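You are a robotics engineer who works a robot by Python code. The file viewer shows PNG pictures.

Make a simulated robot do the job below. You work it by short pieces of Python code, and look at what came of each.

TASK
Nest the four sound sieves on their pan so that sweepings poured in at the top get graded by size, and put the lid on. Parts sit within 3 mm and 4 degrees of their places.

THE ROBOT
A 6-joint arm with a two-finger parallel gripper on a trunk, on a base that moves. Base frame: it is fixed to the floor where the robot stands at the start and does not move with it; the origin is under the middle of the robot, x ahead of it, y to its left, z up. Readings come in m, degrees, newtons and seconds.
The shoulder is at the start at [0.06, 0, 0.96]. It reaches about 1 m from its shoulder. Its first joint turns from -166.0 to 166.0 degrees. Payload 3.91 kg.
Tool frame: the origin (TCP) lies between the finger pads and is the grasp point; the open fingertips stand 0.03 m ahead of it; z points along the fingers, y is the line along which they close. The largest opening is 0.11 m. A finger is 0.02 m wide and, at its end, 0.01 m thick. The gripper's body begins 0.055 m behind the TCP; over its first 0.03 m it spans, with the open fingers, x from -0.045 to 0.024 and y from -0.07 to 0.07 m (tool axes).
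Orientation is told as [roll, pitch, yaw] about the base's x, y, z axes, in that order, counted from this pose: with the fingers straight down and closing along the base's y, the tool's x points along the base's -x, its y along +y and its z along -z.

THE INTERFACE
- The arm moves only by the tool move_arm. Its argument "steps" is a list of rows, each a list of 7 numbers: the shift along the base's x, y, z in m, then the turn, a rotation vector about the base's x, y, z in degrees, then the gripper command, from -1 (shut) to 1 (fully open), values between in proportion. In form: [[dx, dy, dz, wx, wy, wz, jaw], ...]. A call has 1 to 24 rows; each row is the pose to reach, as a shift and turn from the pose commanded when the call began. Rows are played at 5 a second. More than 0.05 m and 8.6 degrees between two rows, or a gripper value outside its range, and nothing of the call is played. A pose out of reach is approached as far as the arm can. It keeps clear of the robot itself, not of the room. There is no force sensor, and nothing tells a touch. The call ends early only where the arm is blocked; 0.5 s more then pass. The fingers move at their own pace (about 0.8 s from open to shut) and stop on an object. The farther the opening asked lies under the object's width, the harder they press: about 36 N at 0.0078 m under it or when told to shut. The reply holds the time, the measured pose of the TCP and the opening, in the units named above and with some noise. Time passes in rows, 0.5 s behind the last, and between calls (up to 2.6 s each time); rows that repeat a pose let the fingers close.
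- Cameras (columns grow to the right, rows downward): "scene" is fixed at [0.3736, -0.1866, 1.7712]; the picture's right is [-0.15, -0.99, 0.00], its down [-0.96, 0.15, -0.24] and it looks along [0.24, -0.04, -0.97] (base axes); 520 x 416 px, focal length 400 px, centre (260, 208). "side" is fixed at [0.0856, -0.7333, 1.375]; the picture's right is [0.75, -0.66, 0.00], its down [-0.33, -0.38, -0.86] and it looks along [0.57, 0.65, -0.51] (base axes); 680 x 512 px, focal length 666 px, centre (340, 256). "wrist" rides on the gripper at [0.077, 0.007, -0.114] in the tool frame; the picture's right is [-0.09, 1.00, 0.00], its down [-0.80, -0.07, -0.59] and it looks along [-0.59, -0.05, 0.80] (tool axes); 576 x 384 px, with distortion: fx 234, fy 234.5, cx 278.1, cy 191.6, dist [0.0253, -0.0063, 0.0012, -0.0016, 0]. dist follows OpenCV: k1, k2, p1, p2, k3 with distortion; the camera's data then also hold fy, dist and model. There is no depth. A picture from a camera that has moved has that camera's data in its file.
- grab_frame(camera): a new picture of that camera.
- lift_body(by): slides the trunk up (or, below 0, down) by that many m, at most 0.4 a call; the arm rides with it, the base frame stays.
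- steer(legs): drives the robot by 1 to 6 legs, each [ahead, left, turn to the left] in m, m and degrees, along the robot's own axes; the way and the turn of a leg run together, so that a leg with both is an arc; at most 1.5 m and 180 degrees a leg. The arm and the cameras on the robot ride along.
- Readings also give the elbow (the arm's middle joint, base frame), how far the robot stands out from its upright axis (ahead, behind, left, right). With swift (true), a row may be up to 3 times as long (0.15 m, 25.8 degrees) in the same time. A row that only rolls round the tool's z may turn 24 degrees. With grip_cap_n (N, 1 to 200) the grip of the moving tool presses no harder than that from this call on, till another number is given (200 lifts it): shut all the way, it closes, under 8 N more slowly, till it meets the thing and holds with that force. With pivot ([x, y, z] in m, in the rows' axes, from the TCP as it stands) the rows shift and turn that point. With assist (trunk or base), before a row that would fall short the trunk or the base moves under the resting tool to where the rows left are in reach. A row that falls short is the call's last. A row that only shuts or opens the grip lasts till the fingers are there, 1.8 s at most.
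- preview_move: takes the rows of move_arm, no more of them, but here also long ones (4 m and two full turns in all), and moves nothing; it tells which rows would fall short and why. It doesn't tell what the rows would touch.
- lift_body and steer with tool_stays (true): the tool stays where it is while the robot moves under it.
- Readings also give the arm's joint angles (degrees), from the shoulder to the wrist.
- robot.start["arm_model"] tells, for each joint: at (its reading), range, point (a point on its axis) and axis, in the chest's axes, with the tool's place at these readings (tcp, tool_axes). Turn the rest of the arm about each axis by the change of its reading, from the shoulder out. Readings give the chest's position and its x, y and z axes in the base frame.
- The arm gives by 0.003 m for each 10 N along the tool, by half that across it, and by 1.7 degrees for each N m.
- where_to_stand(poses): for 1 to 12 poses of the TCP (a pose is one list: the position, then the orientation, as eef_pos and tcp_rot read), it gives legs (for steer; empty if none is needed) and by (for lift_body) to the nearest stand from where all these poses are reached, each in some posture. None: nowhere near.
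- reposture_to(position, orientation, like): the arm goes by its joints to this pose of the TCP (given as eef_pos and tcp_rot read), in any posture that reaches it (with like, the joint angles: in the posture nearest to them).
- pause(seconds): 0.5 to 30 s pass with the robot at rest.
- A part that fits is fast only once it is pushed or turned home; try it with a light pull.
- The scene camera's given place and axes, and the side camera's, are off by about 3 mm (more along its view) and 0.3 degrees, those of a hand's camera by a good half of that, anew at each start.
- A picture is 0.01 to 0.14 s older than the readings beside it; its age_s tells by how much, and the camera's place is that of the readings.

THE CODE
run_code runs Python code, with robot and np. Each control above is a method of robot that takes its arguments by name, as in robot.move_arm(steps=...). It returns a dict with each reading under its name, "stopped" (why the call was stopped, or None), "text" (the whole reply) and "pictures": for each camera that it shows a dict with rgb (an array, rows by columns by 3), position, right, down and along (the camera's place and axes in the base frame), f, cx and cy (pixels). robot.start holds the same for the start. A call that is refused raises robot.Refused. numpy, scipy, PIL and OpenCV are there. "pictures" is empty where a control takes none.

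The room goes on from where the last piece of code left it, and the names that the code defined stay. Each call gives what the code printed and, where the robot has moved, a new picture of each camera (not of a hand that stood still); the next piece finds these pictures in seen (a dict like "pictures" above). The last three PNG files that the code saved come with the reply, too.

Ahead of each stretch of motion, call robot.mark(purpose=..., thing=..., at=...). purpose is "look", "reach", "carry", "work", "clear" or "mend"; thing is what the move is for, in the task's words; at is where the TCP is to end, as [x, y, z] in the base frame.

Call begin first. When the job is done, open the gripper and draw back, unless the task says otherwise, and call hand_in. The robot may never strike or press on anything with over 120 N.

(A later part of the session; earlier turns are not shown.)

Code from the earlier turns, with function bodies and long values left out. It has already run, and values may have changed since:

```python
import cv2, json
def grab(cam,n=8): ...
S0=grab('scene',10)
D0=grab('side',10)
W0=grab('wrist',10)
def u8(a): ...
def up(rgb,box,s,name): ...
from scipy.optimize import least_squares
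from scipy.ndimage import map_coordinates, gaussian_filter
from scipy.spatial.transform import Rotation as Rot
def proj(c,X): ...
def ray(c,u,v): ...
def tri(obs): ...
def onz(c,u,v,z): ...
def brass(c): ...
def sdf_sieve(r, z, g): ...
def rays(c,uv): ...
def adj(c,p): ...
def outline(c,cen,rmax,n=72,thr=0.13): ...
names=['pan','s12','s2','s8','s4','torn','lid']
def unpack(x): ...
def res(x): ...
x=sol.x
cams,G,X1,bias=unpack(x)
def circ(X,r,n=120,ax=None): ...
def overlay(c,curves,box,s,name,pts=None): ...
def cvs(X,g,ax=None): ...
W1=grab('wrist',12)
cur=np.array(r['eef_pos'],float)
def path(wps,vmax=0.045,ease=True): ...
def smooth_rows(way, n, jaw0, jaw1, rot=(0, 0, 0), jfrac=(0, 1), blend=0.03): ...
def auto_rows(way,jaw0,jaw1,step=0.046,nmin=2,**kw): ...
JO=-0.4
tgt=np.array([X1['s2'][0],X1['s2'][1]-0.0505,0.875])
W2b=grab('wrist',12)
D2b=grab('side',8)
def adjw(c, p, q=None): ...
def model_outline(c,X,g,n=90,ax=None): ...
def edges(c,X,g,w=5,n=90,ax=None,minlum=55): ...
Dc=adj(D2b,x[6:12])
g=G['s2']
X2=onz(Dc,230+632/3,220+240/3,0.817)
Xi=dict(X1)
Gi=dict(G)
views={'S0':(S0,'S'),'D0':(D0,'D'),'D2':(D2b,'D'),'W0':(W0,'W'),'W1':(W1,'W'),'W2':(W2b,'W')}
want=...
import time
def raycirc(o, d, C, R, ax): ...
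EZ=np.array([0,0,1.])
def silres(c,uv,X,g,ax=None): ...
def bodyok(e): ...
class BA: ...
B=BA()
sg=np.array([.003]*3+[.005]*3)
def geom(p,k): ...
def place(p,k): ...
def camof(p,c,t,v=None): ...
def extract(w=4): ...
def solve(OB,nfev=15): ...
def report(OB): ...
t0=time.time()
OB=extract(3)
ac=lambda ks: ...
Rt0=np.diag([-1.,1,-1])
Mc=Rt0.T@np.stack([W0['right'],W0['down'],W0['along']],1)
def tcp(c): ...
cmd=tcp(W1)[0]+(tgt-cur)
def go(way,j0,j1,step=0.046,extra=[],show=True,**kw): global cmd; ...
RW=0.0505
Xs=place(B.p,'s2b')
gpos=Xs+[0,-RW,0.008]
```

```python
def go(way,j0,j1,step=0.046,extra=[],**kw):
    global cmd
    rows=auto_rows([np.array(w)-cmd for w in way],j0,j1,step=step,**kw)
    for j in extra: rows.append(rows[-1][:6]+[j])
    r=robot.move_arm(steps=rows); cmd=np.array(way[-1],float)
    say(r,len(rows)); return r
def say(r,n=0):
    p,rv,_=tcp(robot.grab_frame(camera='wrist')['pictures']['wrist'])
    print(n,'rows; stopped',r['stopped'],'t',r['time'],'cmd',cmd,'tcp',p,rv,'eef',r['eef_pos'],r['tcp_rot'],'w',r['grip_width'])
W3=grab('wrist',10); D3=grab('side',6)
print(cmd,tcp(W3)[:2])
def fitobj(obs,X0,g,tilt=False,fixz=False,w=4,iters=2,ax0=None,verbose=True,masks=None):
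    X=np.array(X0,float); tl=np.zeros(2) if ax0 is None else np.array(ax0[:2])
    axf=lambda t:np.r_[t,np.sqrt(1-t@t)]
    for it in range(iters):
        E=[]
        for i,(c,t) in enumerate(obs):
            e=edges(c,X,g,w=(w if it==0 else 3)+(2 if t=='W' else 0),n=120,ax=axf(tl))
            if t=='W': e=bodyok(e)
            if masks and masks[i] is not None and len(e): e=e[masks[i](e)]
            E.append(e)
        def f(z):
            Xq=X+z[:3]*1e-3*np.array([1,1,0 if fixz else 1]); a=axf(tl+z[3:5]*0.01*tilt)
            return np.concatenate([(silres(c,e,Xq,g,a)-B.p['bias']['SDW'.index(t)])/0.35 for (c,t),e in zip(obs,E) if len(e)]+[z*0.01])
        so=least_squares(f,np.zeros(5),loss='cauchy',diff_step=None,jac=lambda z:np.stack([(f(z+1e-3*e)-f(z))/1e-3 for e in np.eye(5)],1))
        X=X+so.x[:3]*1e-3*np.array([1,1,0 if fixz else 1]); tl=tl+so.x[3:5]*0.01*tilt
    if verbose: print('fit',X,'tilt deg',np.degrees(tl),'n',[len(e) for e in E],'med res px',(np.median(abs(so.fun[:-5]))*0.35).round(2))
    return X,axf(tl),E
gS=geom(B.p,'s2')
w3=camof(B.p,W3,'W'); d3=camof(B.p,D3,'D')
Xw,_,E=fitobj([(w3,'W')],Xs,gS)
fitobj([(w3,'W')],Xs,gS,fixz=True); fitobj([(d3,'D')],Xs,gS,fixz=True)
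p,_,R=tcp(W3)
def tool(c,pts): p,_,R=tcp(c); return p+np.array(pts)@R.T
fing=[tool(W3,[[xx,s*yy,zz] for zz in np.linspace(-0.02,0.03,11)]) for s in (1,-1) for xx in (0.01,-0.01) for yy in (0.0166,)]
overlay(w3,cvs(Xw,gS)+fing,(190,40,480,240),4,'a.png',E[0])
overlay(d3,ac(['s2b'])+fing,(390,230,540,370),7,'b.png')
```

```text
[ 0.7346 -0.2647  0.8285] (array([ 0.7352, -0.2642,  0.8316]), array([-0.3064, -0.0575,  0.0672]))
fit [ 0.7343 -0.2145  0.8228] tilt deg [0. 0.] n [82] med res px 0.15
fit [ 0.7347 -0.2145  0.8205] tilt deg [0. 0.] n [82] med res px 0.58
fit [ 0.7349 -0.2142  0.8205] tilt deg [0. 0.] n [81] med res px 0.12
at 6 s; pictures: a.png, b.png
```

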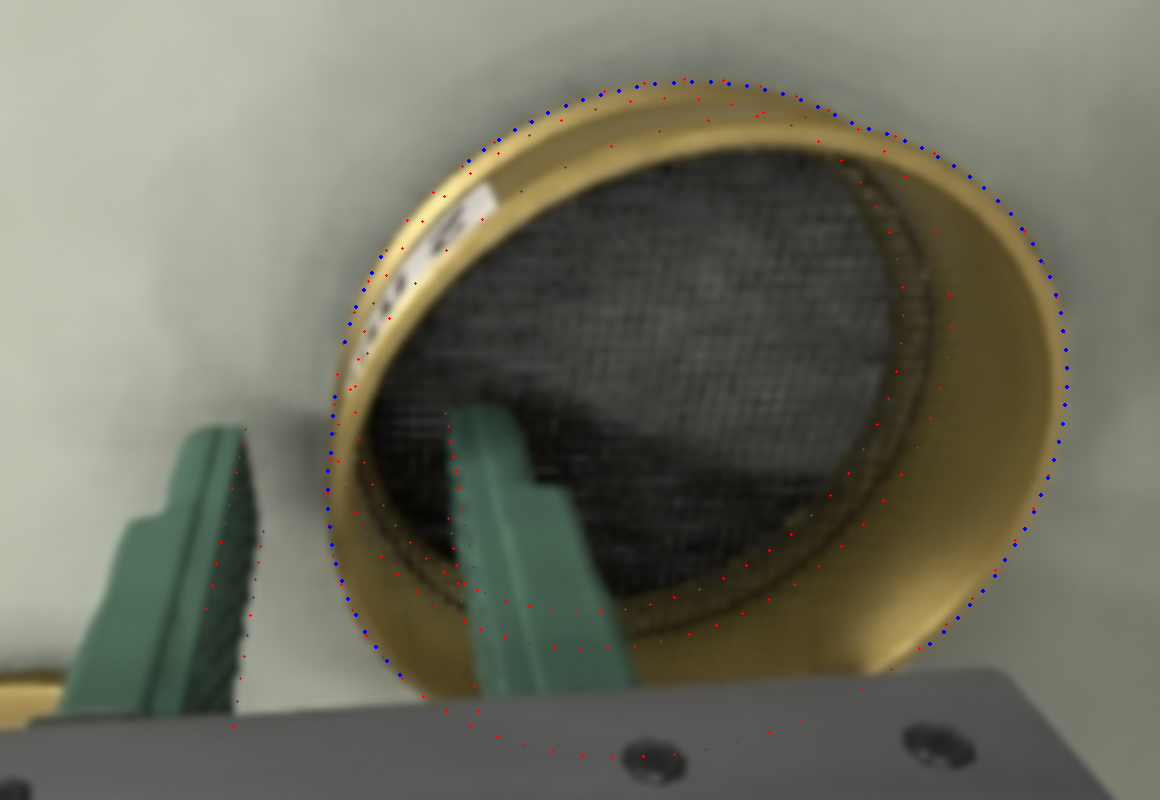

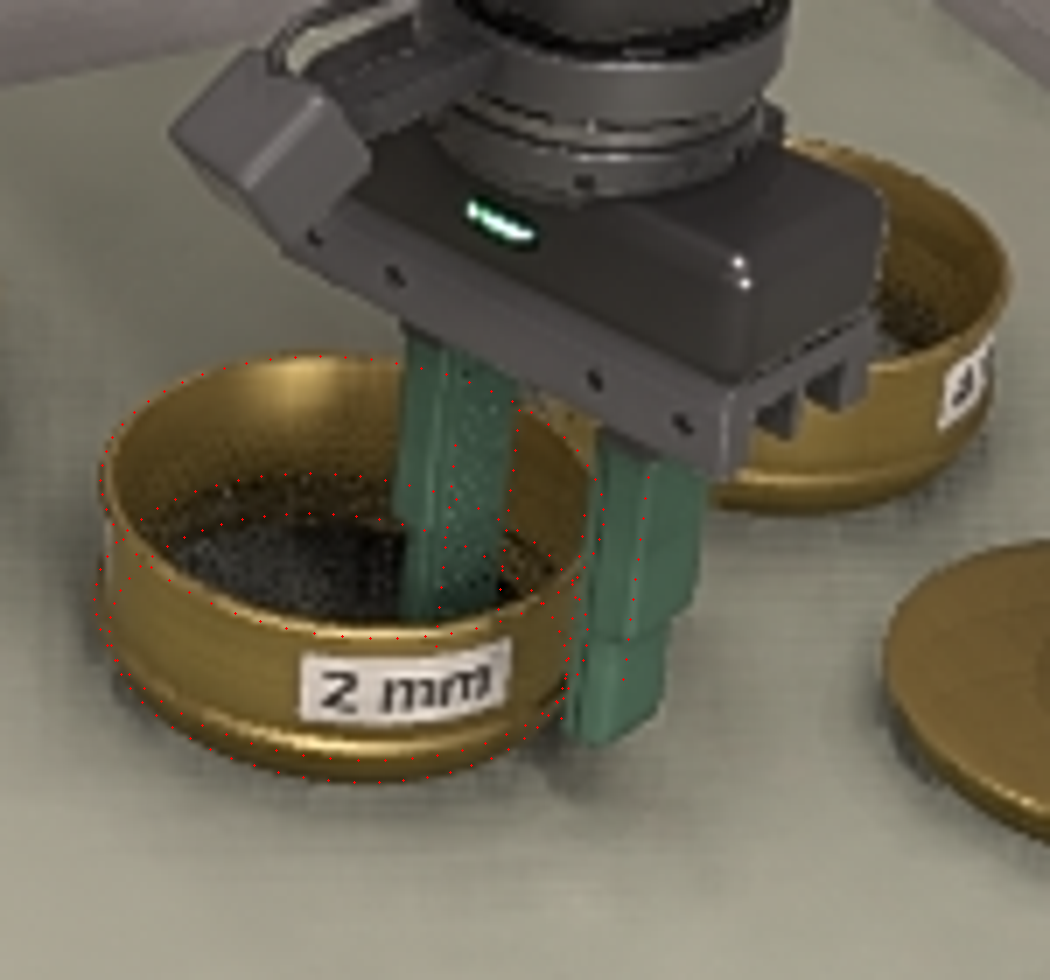

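```python
r=robot.move_arm(steps=[[0,0,0,0,0,0,-1]]); say(r,1)
W4=grab('wrist',10); D4=grab('side',6)
w4=camof(B.p,W4,'W'); d4=camof(B.p,D4,'D')
Xh,axh,E=fitobj([(w4,'W'),(d4,'D')],Xw,gS,tilt=True)
p,_,R=tcp(W4); print('in tool',R.T@(Xh-p),R.T@axh)
overlay(w4,cvs(Xh,gS,axh),(190,40,480,240),4,'a.png',E[0])
overlay(d4,cvs(Xh,gS,axh),(390,230,540,370),7,'b.png',E[1])
```

```text
1 rows; stopped None t 6.7 cmd [ 0.7346 -0.2647  0.8285] tcp [ 0.7353 -0.2645  0.8308] [-0.1727  0.0683 -0.0088] eef [0.7347, -0.2636, 0.8306] [-0.1, -0.1, 0.1] w 0.0035
fit [ 0.7343 -0.2136  0.8218] tilt deg [-0.5269 -0.1321] n [66, 87] med res px 0.12
in tool [0.001  0.0509 0.0089] [ 0.0104 -0.0053 -0.9999]
at 7 s; pictures: scene, wrist, side, a.png, b.png
```

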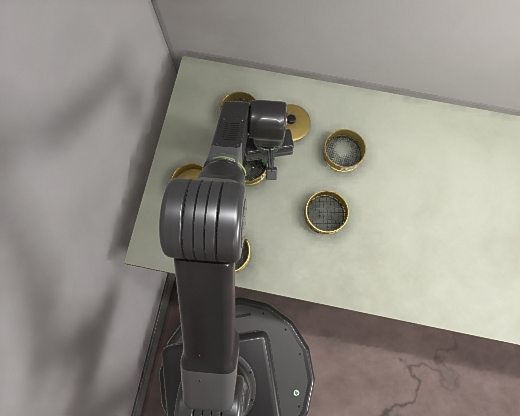

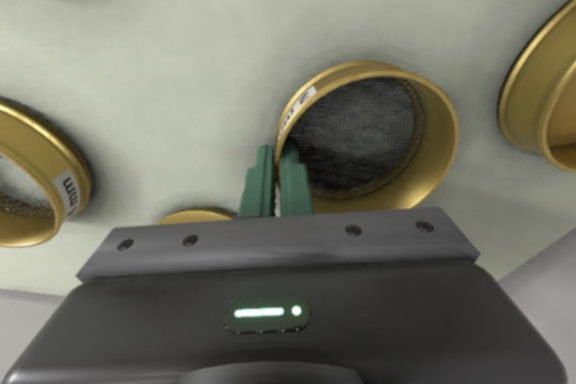

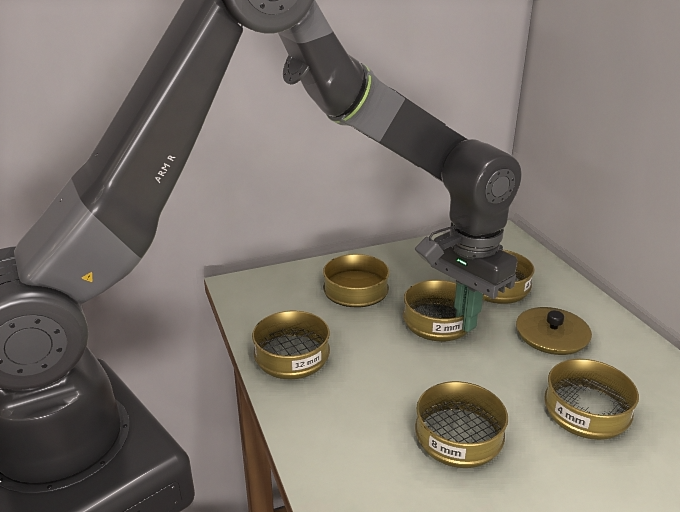

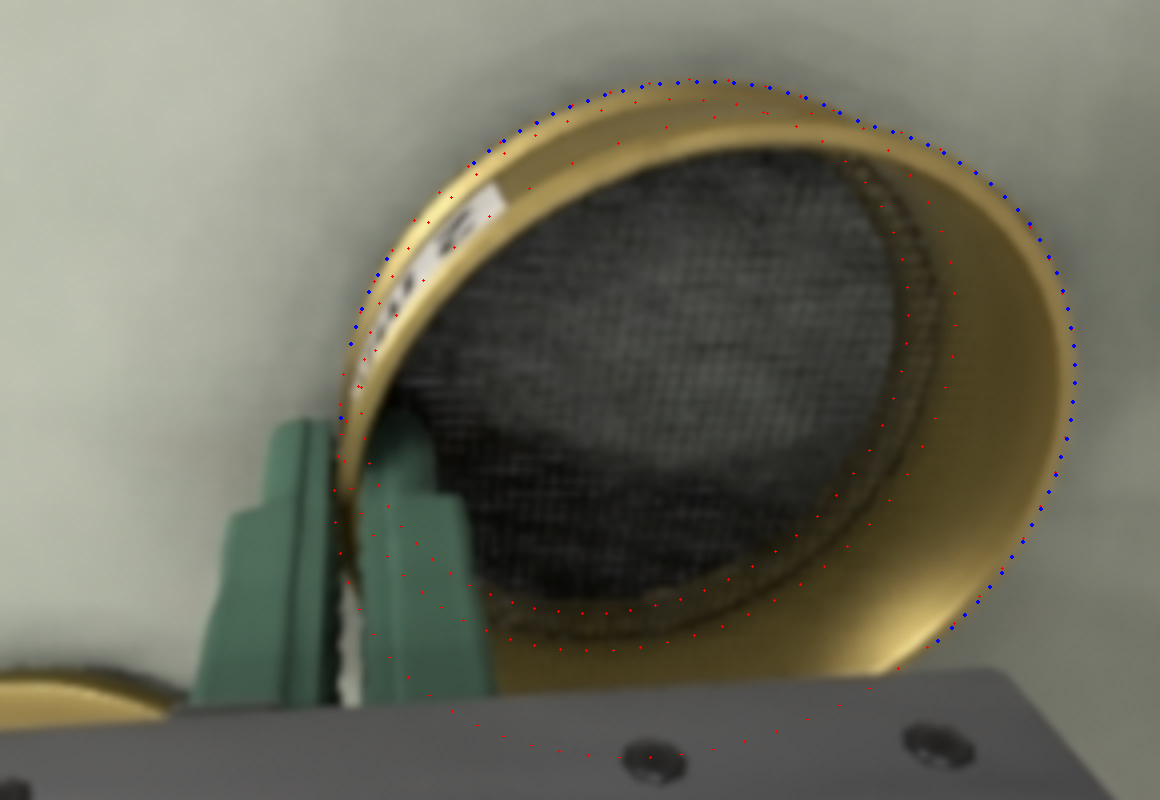

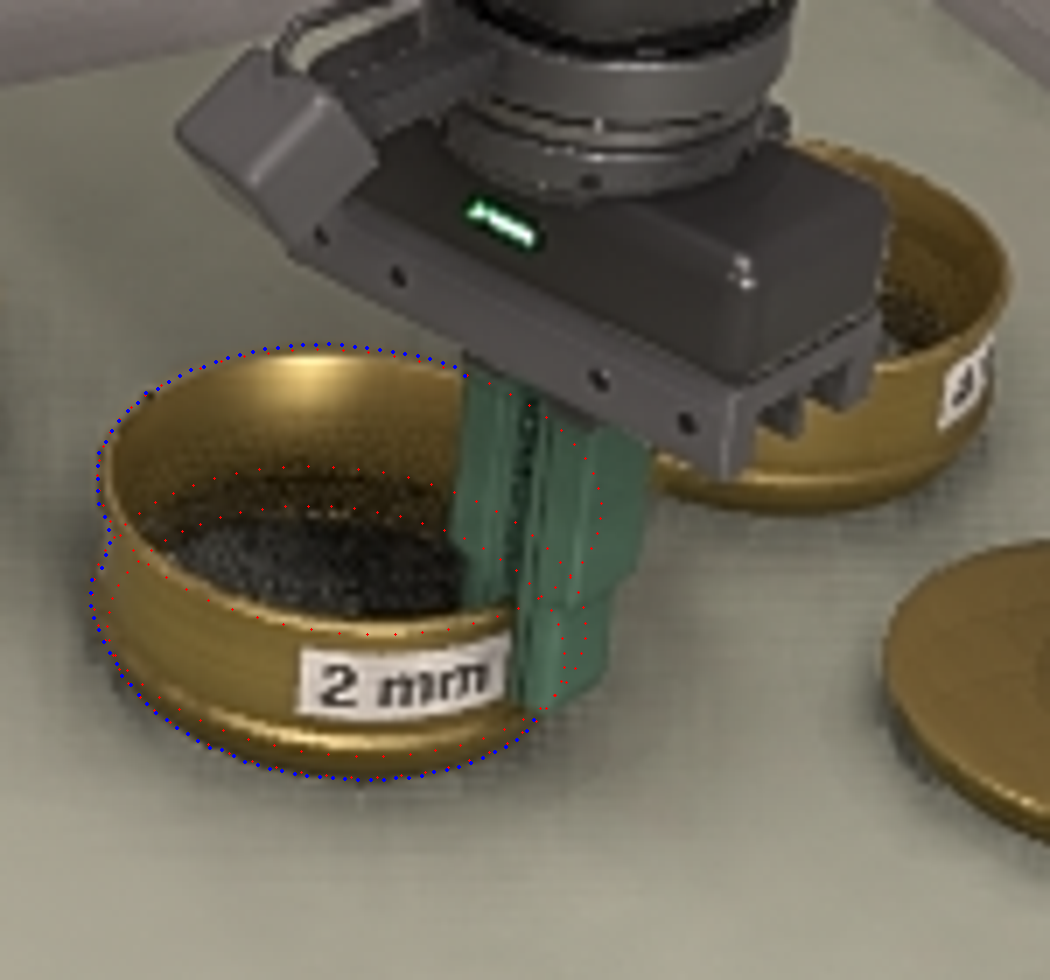

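```python
Xp=place(B.p,'pan'); gP=geom(B.p,'pan')
hov=cmd+np.r_[Xp[:2]-[0.7346,-0.2137],0.052]
robot.mark(purpose='carry',thing='2 mm sieve',at=[float(a) for a in hov-[0,0,0.025]])
r=go([cmd+[0,0,0.062],hov+[0,0,0.008],hov],-1,-1,step=0.036,blend=0.025)
W5=grab('wrist',10); D5=grab('side',8)
w5=camof(B.p,W5,'W'); d5=camof(B.p,D5,'D')
p,_,R=tcp(W5); Xg=p+R@[0.001,0.0509,0.0089]
overlay(w5,cvs(Xg,gS)+cvs(Xp,gP),(190,20,480,240),4,'a.png')
overlay(d5,cvs(Xg,gS)+cvs(Xp,gP),(300,190,430,320),8,'b.png')
```

```text
8 rows; stopped None t 9.4 cmd [ 0.7025 -0.116   0.8805] tcp [ 0.7008 -0.1178  0.8817] [-0.2062 -0.017  -0.1424] eef [0.7011, -0.1169, 0.8806] [-0.2, -0.1, 0.1] w 0.0037
at 9 s; pictures: scene, wrist, side, a.png, b.png
```

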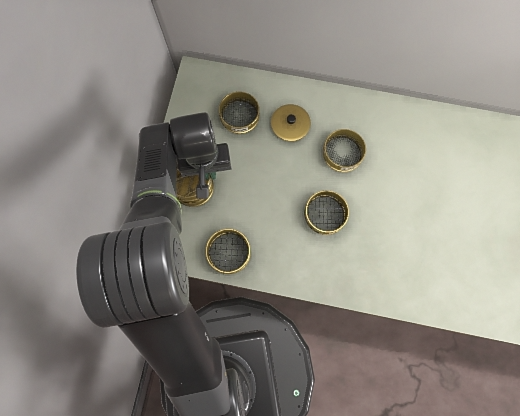

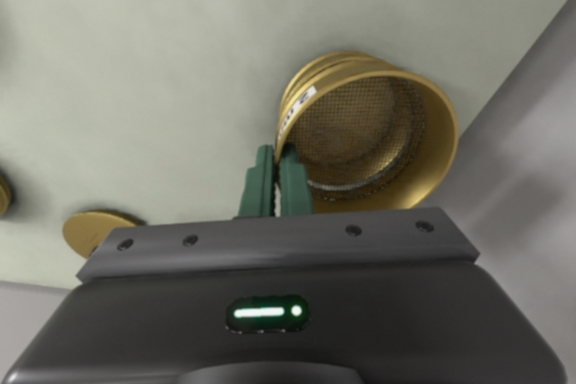

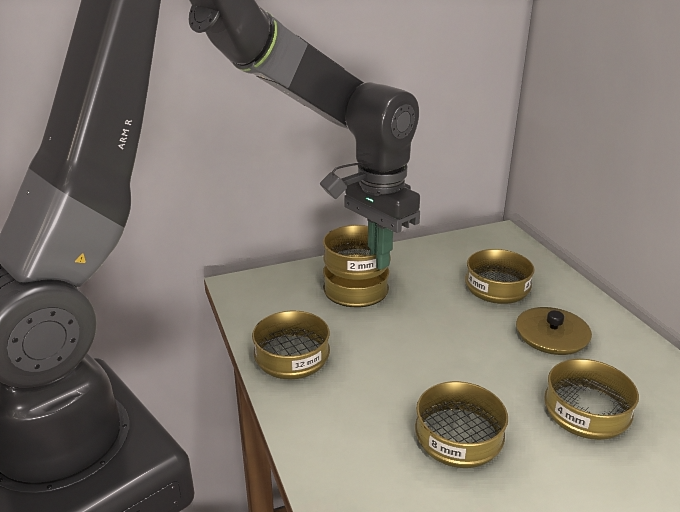

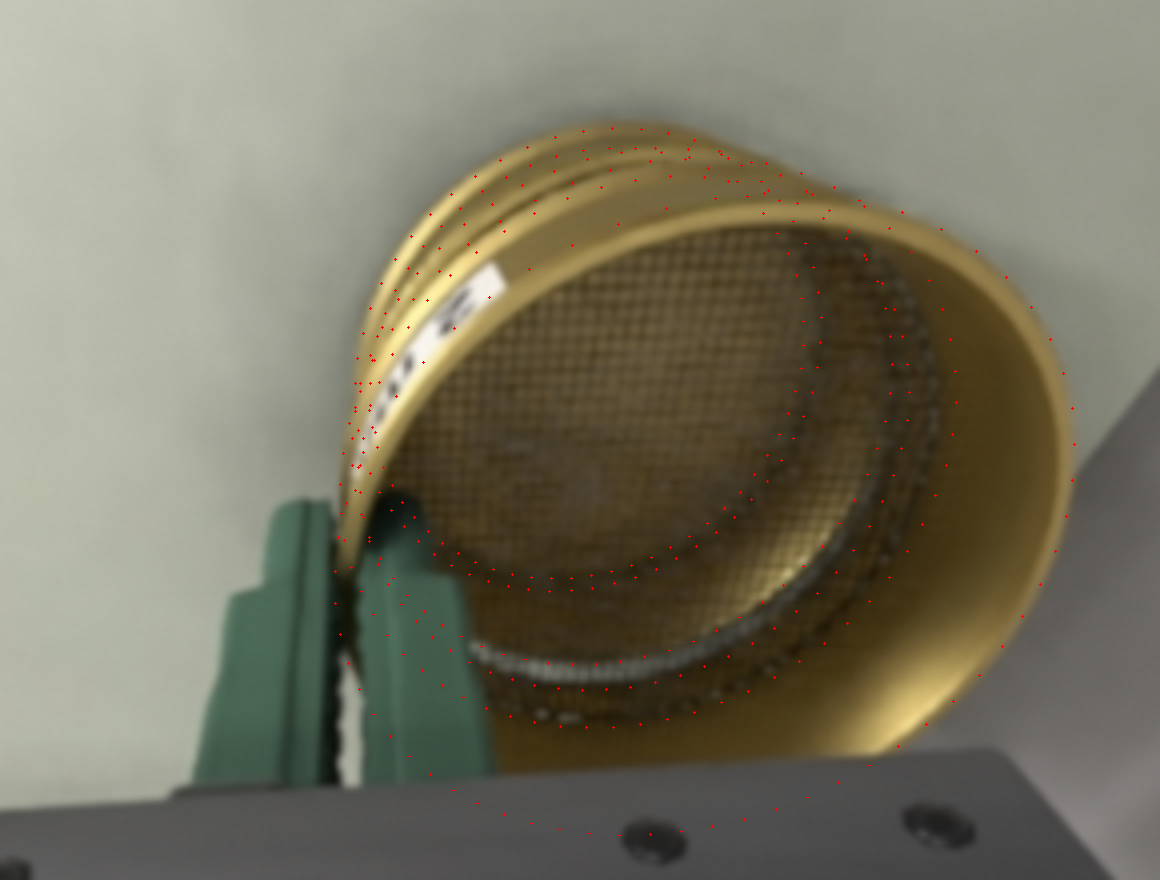

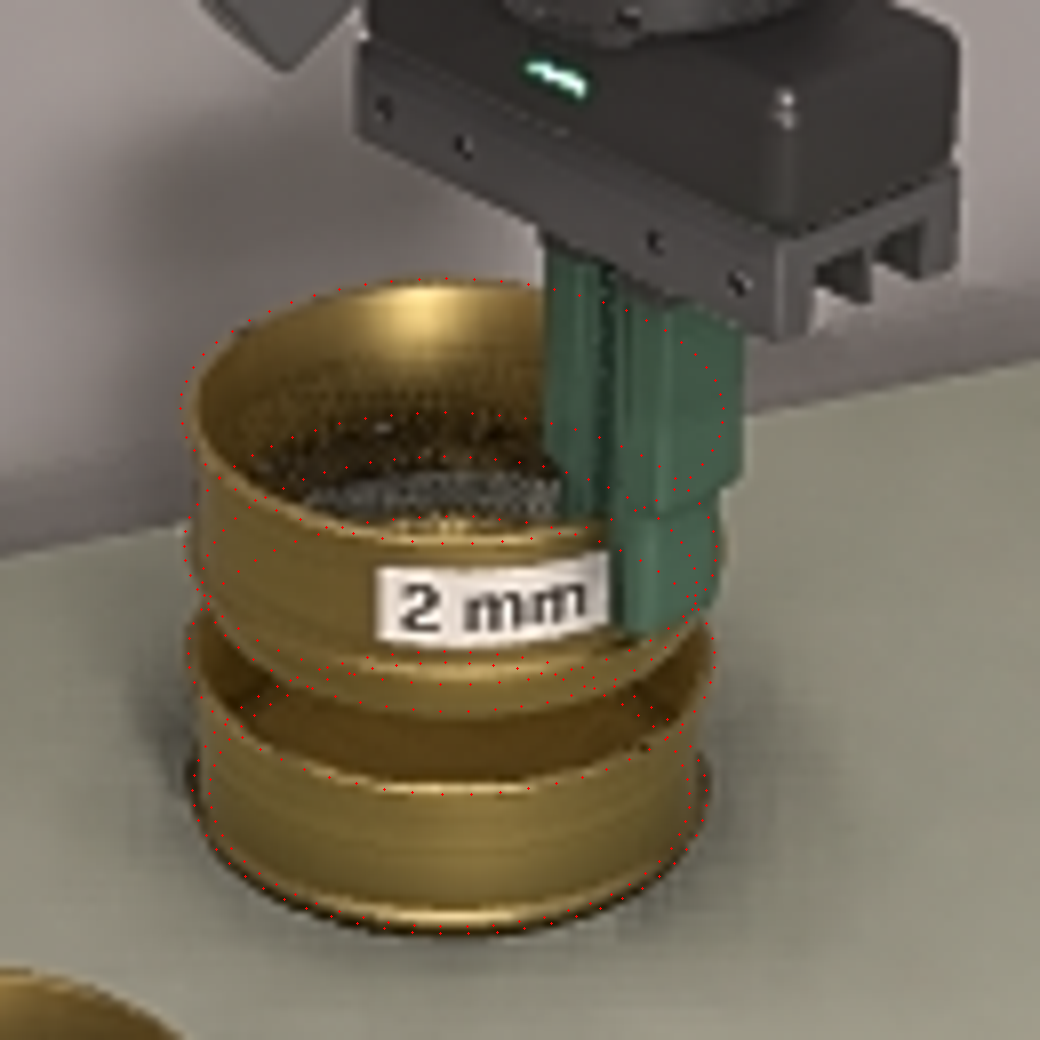

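```python
views.update({'W3':(W3,'W'),'W5':(W5,'W'),'D5':(D5,'D')})
want.update({'W3':['s2b','pan','torn'],'W5':['pan','h5'],'D5':['h5']})
B.add('o_h5',Xg)
for v in ('W3','W5'): B.add('n_'+v,np.zeros(6),[0.0004]*3+[0.001]*3)
B.prior['gp']=(np.array([0.036,0.033,0.053]),np.array([.003]*3))
B.p['gp']=np.array([0.036,0.033,0.053])
def geom(p,k):
    R,hb,Rb,H,Rs=p['gs']; gs=dict(R=R,b=0.0015,Rw=R-0.002,hb=hb,Rb=Rb,H=H,Rs=Rs)
    if k.startswith('pan'): return dict(gs,H=p['gp'][0],hb=p['gp'][1],Rb=p['gp'][2],Rs=0.045)
    if k.startswith('lid'): return dict(R=p['gl'][0],b=0.001,Rw=0.04,hb=0.001,Rb=0.04,H=p['gl'][1],Rs=p['gl'][2])
    return gs
def filt(OB):
    out=[]
    for v,k,e in OB:
        if v=='W5' and k=='pan': e=e[(e[:,0]<368)&(e[:,1]<95)]
        if v=='W5' and k=='h5': e=e[(e[:,0]>385)]
        if v=='D5': e=e[(e[:,1]<262)&(e[:,0]<366)]
        if len(e)>3: out.append((v,k,e))
    return out
def edges(c,X,g,w=5,n=90,ax=None,thr=0.11):
    p,nr=model_outline(c,X,g,n,ax); a=c['rgb']; b=brass(c); green=(a[...,1]-a[...,0])/(a.sum(2)+30)
    Hh,Ww=b.shape; out=[]; ts=np.arange(w,-w-3,-0.1)
    for q,m in zip(p,nr):
        u=q[0]+ts*m[0]; v=q[1]+ts*m[1]
        if u.min()<1 or v.min()<1 or u.max()>Ww-2 or v.max()>Hh-2: continue
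        s=map_coordinates(b,[v,u],order=1)
        if s[0]>0.075 or s[0]<-0.012 or s.max()<0.15: continue
        i=np.argmax(s>thr)
        if i<15 or i>len(ts)-25: continue
        if map_coordinates(green,[v[:i],u[:i]],order=1).max()>0.035: continue
        if s[i:i+25].max()<0.15: continue
        out.append((u[i],v[i]))
    return np.array(out).reshape(-1,2)
def solve(OB,nfev=15):
    keys=list(B.p); sizes=[len(B.p[k]) for k in keys]; off=np.r_[0,np.cumsum(sizes)]
    sc=np.concatenate([np.full(n,0.3 if k in('bias','Wi') else 1e-3) for k,n in zip(keys,sizes)])
    owner=np.concatenate([[k]*n for k,n in zip(keys,sizes)])
    z0=np.concatenate([B.p[k] for k in keys])
    def up_(z): 
        y=z0+z*sc; return {k:y[off[i]:off[i+1]] for i,k in enumerate(keys)}
    def dep(key,v,k):
        if key in('S','D','W'): return views[v][1]==key
        if key=='Wi': return views[v][1]=='W'
        if key.startswith('o_'): return key[2:]==k
        if key.startswith('n_'): return key[2:]==v
        if key=='gp': return k.startswith('pan')
        if key=='gl': return k.startswith('lid')
        return True
    def parts(z,key=None,base=None):
        p=up_(z); cs={}; out=[]
        for i,(v,k,e) in enumerate(OB):
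            if key is not None and not dep(key,v,k): out.append(base[i]); continue
            if v not in cs: cs[v]=camof(p,*views[v],v)
            out.append((silres(cs[v],e,place(p,k),geom(p,k))-p['bias']['SDW'.index(views[v][1])])/0.35)
        out.append(np.concatenate([(p[k]-mu)/s_ for k,(mu,s_) in B.prior.items()]))
        return out
    z=np.zeros(len(z0))
    for it in range(nfev):
        b0=parts(z); f0=np.concatenate(b0); n=len(f0)-len(b0[-1])
        J=np.stack([(np.concatenate(parts(z+1e-3*e,owner[j],b0))-f0)/1e-3 for j,e in enumerate(np.eye(len(z)))],1)
        wt=np.r_[0.25/(1+f0[:n]**2),np.ones(len(f0)-n)]
        Hs=J.T@(J*wt[:,None]); dz=-np.linalg.solve(Hs+1e-3*np.eye(len(z)),J.T@(wt*f0)); z=z+np.clip(dz,-2,2)
        if abs(dz).max()<0.03: break
    B.p=up_(z); sd=np.sqrt(np.diag(np.linalg.pinv(Hs)))*sc
    B.sd={k:sd[off[i]:off[i+1]] for i,k in enumerate(keys)}
t0=time.time()
OB=filt(extract(4)); solve(OB,8); report(OB); print(time.time()-t0)
w5=camof(B.p,W5,'W','W5'); d5=camof(B.p,D5,'D')
overlay(w5,ac(['pan','h5']),(260,35,470,220),6,'a.png',np.vstack([e for vv,k,e in OB if vv=='W5']))
overlay(camof(B.p,W3,'W','W3'),ac(['pan']),(480,0,576,190),6,'b.png',np.vstack([e for vv,k,e in OB if vv=='W3']))
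overlay(d5,ac(['pan','h5']),(310,215,400,315),10,'c.png',np.vstack([e for vv,k,e in OB if vv=='D5']))
```

```text
S [ 0.     -0.001   0.0021 -0.004  -0.0025 -0.0019] +- [0.0023 0.0024 0.002  0.0024 0.0025 0.0017]
D [-0.0001 -0.0003  0.0039 -0.003   0.0037 -0.001 ] +- [0.0018 0.0019 0.0018 0.0013 0.0013 0.0017]
W [ 0.0004 -0.001   0.0014  0.0002 -0.0006 -0.0035] +- [0.0014 0.0014 0.0014 0.002  0.0014 0.0015]
Wi [-0.3808  0.161  -0.2572] +- [0.6084 0.4803 0.485 ]
zt [0.7801] +- [0.0016]
gs [0.0531 0.0328 0.0529 0.0413 0.0491] +- [0.0002 0.0006 0.0002 0.0005 0.0004]
gp [0.0353 0.0341 0.053 ] +- [0.0006 0.0005 0.0003]
gl [0.054  0.0103 0.0488] +- [0.0003 0.0007 0.0007]
bias [-0.233   0.0833 -0.3177] +- [0.0741 0.0967 0.0967]
o_pan [ 0.7018 -0.0649] +- [0.0016 0.0016]
o_s12 [ 0.5177 -0.1327] +- [0.0015 0.0015]
o_s2 [ 0.689  -0.2528] +- [0.0015 0.0015]
o_s8 [ 0.5773 -0.3875] +- [0.0015 0.0015]
o_s4 [ 0.8807 -0.2126] +- [0.0018 0.0016]
o_torn [ 0.7331 -0.4654] +- [0.0016 0.0015]
o_lid [ 0.8387 -0.3448] +- [0.0018 0.0016]
o_s2b [ 0.7342 -0.2144] +- [0.0016 0.0015]
n_W0 [-0.0002 -0.      0.     -0.0004  0.0003 -0.0002] +- [0.0004 0.0004 0.0004 0.0008 0.0009 0.0009]
n_W1 [ 0.0003 -0.0003  0.0001 -0.0005 -0.0005  0.0005] +- [0.0003 0.0003 0.0004 0.0008 0.0008 0.0008]
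n_W2 [-0.0003  0.0005  0.0003  0.001   0.0001  0.0001] +- [0.0003 0.0003 0.0003 0.0008 0.0009 0.0008]
o_h5 [ 0.7004 -0.0673  0.872 ] +- [0.0016 0.0018 0.0018]
n_W3 [-0.0002  0.     -0.0004 -0.0002  0.0004  0.0001] +- [0.0003 0.0003 0.0003 0.0009 0.001  0.0009]
n_W5 [ 0.0003 -0.0002 -0.0001 -0.0002 -0.0003 -0.0002] +- [0.0003 0.0003 0.0004 0.001  0.0009 0.001 ]
S0 pan 60 0.02 0.19 | S0 s12 50 0.09 0.21 | S0 s2 55 -0.05 0.2 | S0 s8 55 -0.2 0.28 | S0 s4 47 -0.05 0.16 | S0 torn 49 -0.07 0.13 | S0 lid 60 0.06 0.07 | D0 pan 60 0.01 0.18 | D0 s12 59 -0.01 0.14 | D0 s2 59 -0.06 0.12 | D0 s8 59 0.07 0.14 | D0 s4 57 -0.08 0.13 | D0 torn 59 0.04 0.11 | D0 lid 60 -0.02 0.11 | D2 s2b 45 0.01 0.17 | W0 s12 39 -0.09 0.12 | W0 s8 55 -0.1 0.11 | W0 pan 22 -0.31 0.31 | W1 s12 22 -0.36 0.36 | W1 s8 49 0.02 0.09 | W1 torn 47 -0.09 0.1 | W1 pan 59 -0.02 0.16 | W1 s2 35 0.02 0.13 | W2 s8 14 0.13 0.13 | W2 torn 35 0.1 0.11 | W2 pan 27 0.15 0.16 | W2 s2b 30 0.03 0.17 | W3 s2b 42 0.08 0.15 | W3 pan 17 -0.04 0.06 | W3 torn 17 0.0 0.12 | W5 pan 11 0.05 0.05 | W5 h5 21 0.06 0.1 | D5 h5 21 -0.16 0.22 | 17.1464900970459
at 9 s; pictures: a.png, b.png, c.png
```

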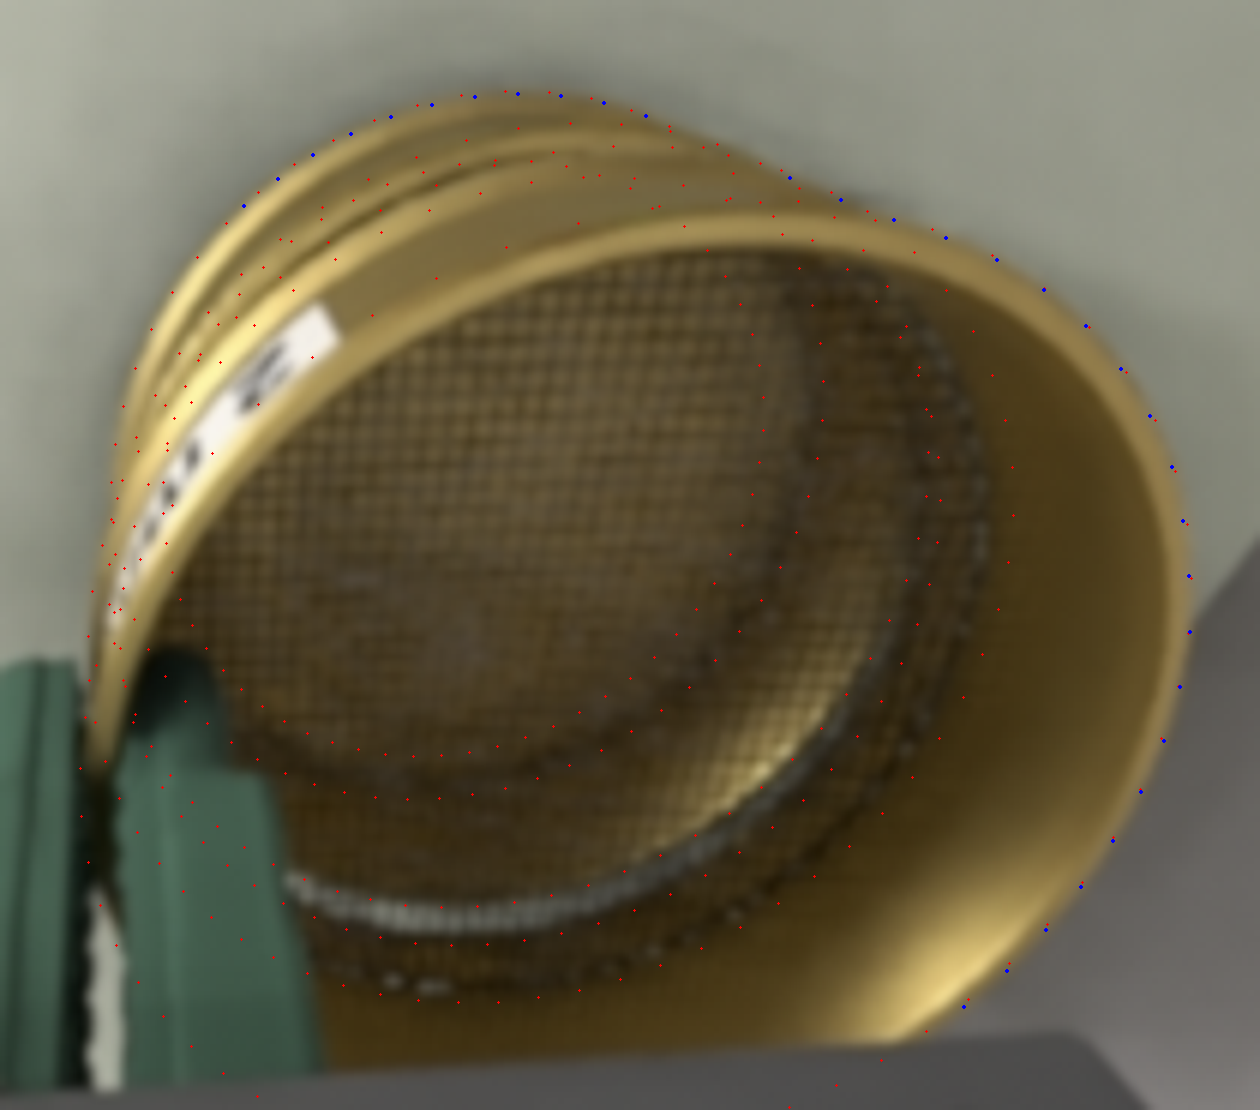

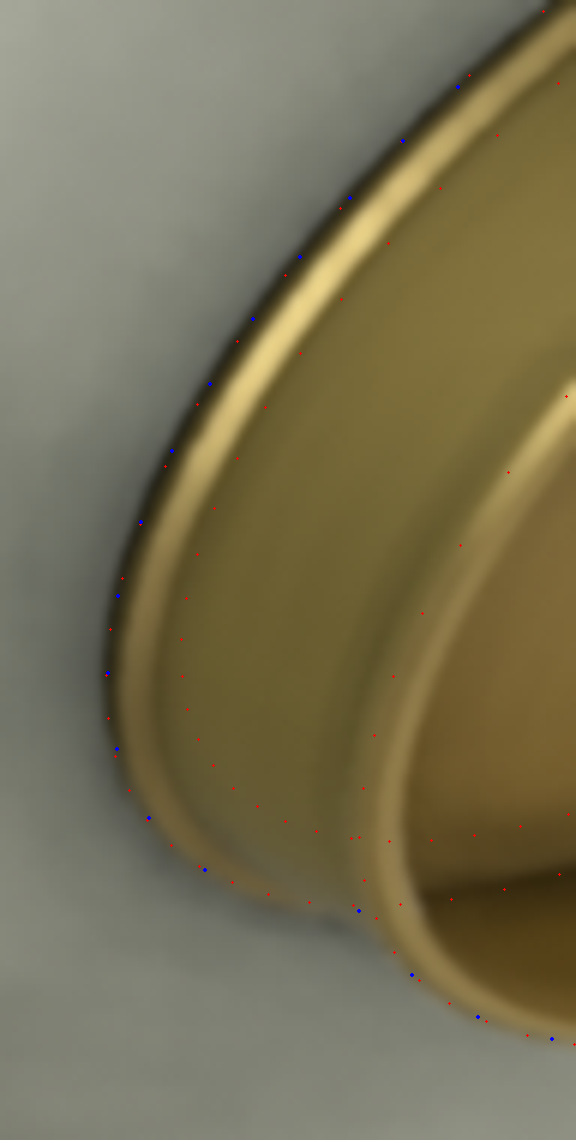

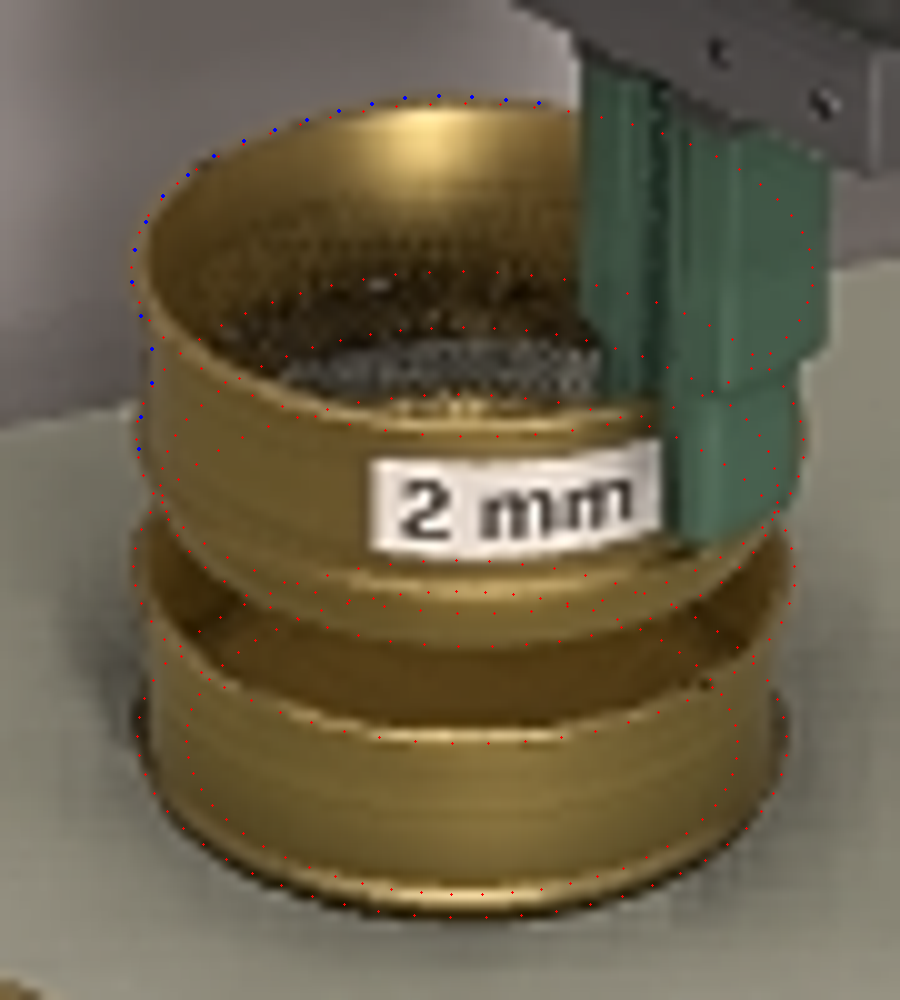

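```python
p,_,R=tcp(W5); inh=R.T@(place(B.p,'h5')-p-B.p['n_W5'][:3]); print('in hand',inh)
gS=geom(B.p,'s2'); gP=geom(B.p,'pan'); Xp=place(B.p,'pan')
r=go([cmd+[0.0003,0.0024,-0.013]],-1,-1,step=0.008)
def look(n=8):
    Wn=grab('wrist',n); Dn=grab('side',n); return Wn,camof(B.p,Wn,'W'),camof(B.p,Dn,'D')
W6,w6,d6=look()
p,_,R=tcp(W6); Xg=p+R@inh; print('held',Xg,'target-held',Xp-Xg)
fitobj([(w6,'W')],Xp,gP,fixz=True,masks=[lambda e:(e[:,0]<360)&(e[:,1]<95)])
overlay(w6,cvs(Xg,gS)+cvs(Xp,gP),(260,35,470,220),6,'a.png')
overlay(d6,cvs(Xg,gS)+cvs(Xp,gP),(310,215,400,315),10,'c.png')
```

```text
in hand [0.0008 0.0507 0.0095]
2 rows; stopped None t 10.2 cmd [ 0.7028 -0.1136  0.8675] tcp [ 0.7024 -0.1134  0.8686] [-0.15   -0.0556  0.0015] eef [0.7019, -0.1119, 0.8679] [-0.2, -0.1, 0.1] w 0.0037
held [ 0.7016 -0.0628  0.859 ] target-held [ 0.0002 -0.0022 -0.0436]
fit [ 0.7022 -0.0654  0.8154] tilt deg [0. 0.] n [21] med res px 0.07
at 10 s; pictures: scene, wrist, side, a.png, c.png
```

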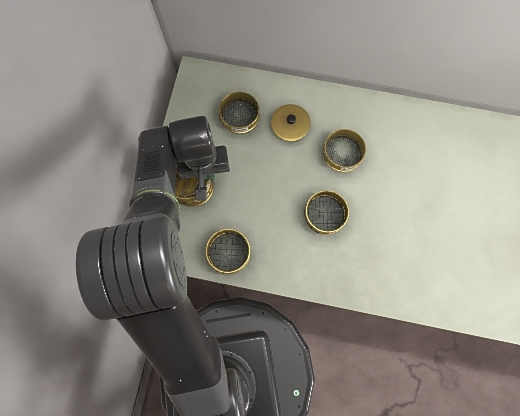

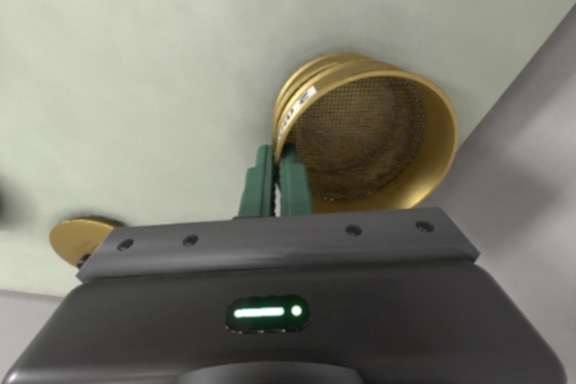

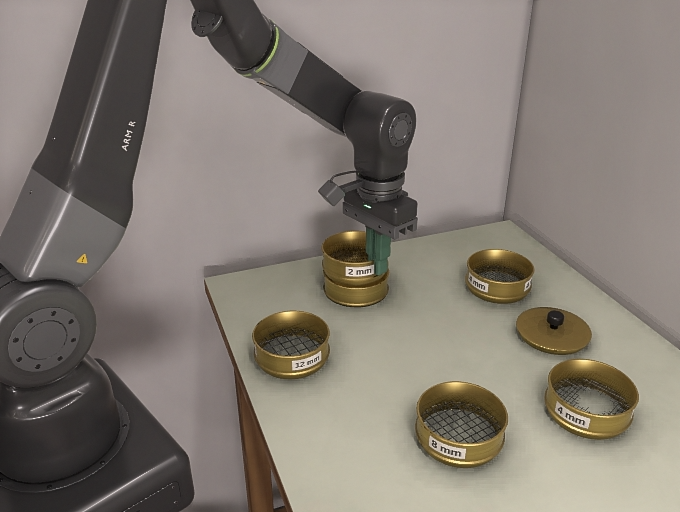

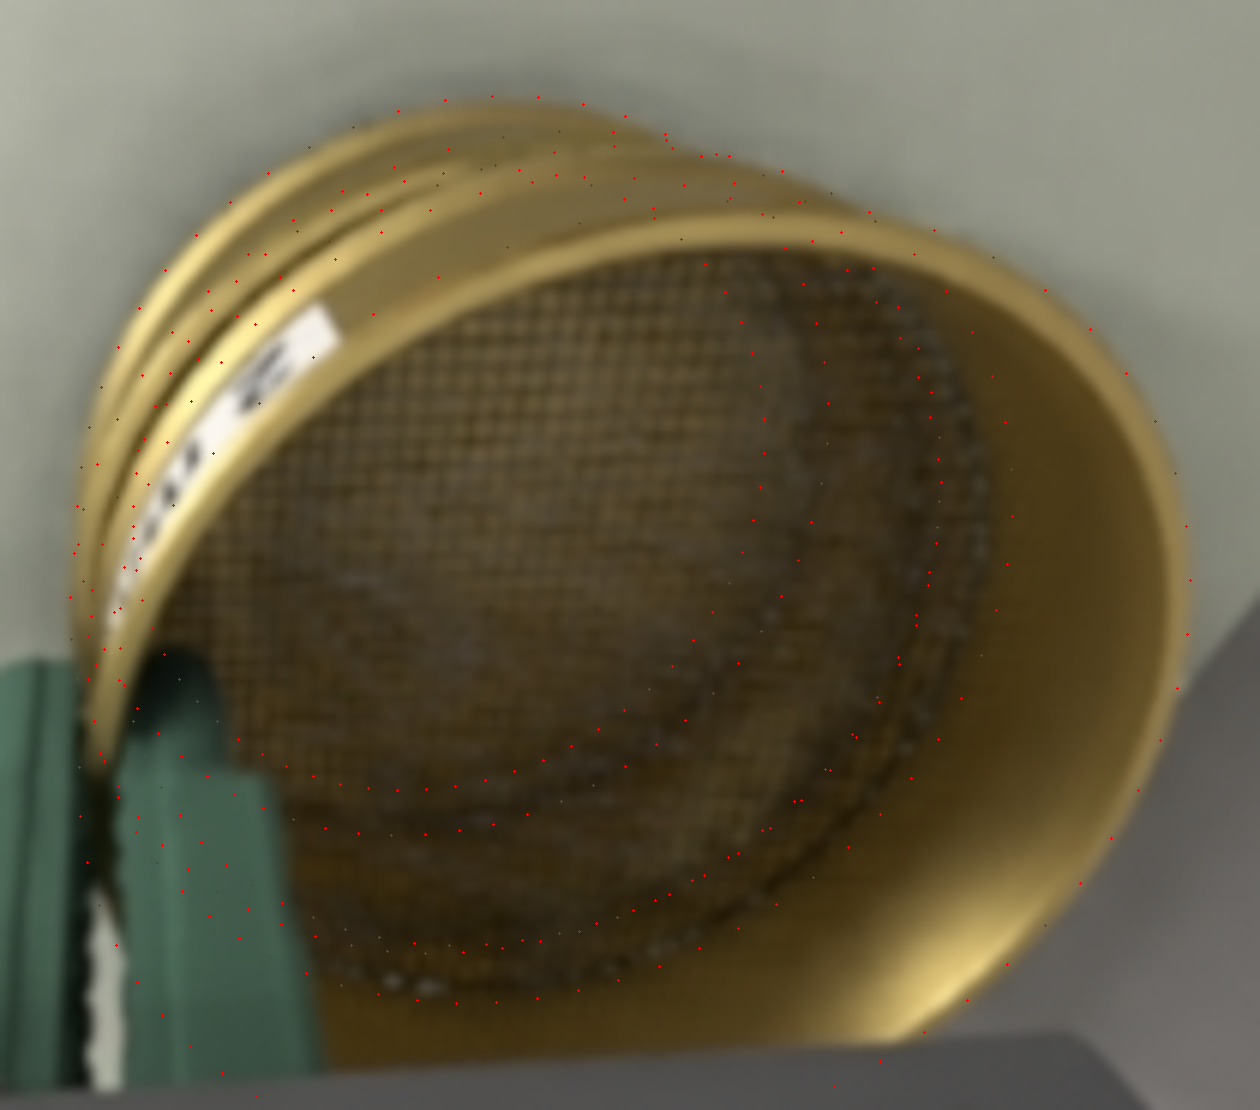

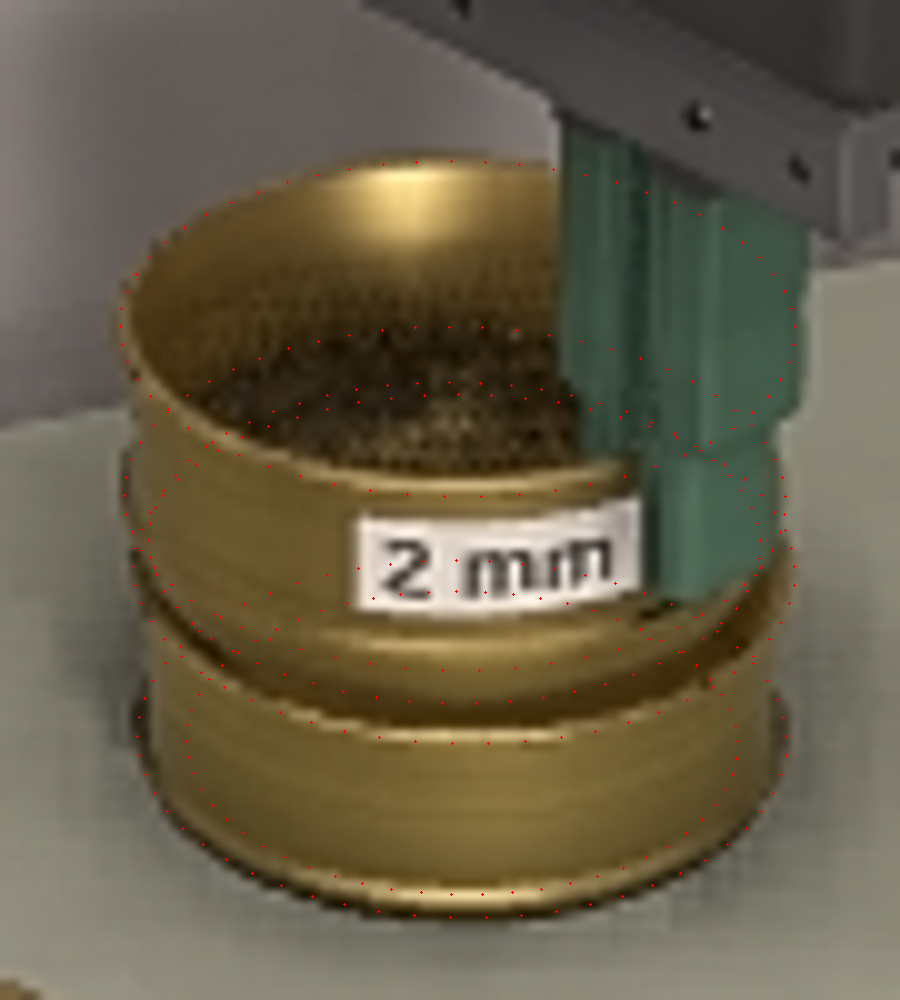

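```python
def small(rows):
    global cmd
    r=robot.move_arm(steps=[[float(a) for a in w] for w in rows]); cmd=cmd+np.array(rows[-1][:3]); say(r,len(rows)); return r
dx,dy=0.0003,-0.0023
r=small([[dx,dy,-0.0005,0,0,0,-1],[dx,dy,-0.003,0,0,0,-1],[dx,dy,-0.007,0,0,0,-1],[dx,dy,-0.0098,0,0,0,-1]])
W7,w7,d7=look()
p,_,R=tcp(W7); Xg=p+R@inh; print('held',Xg,'target-held',Xp-Xg)
fitobj([(w7,'W')],Xp,gP,fixz=True,masks=[lambda e:(e[:,0]<350)&(e[:,1]<95)])
overlay(w7,cvs(Xg,gS)+cvs(Xp,gP),(260,35,470,220),6,'a.png')
overlay(d7,[],(310,215,400,315),10,'c.png')
```

```text
4 rows; stopped None t 11.4 cmd [ 0.7031 -0.1159  0.8577] tcp [ 0.7019 -0.1152  0.8585] [-0.1876  0.0957  0.0195] eef [0.7031, -0.1154, 0.8576] [-0.2, -0.1, 0.1] w 0.0037
held [ 0.7011 -0.0646  0.8488] target-held [ 0.0008 -0.0003 -0.0335]
fit [ 0.7006 -0.0651  0.8154] tilt deg [0. 0.] n [15] med res px 0.05
at 11 s; pictures: scene, wrist, side, a.png, c.png
```

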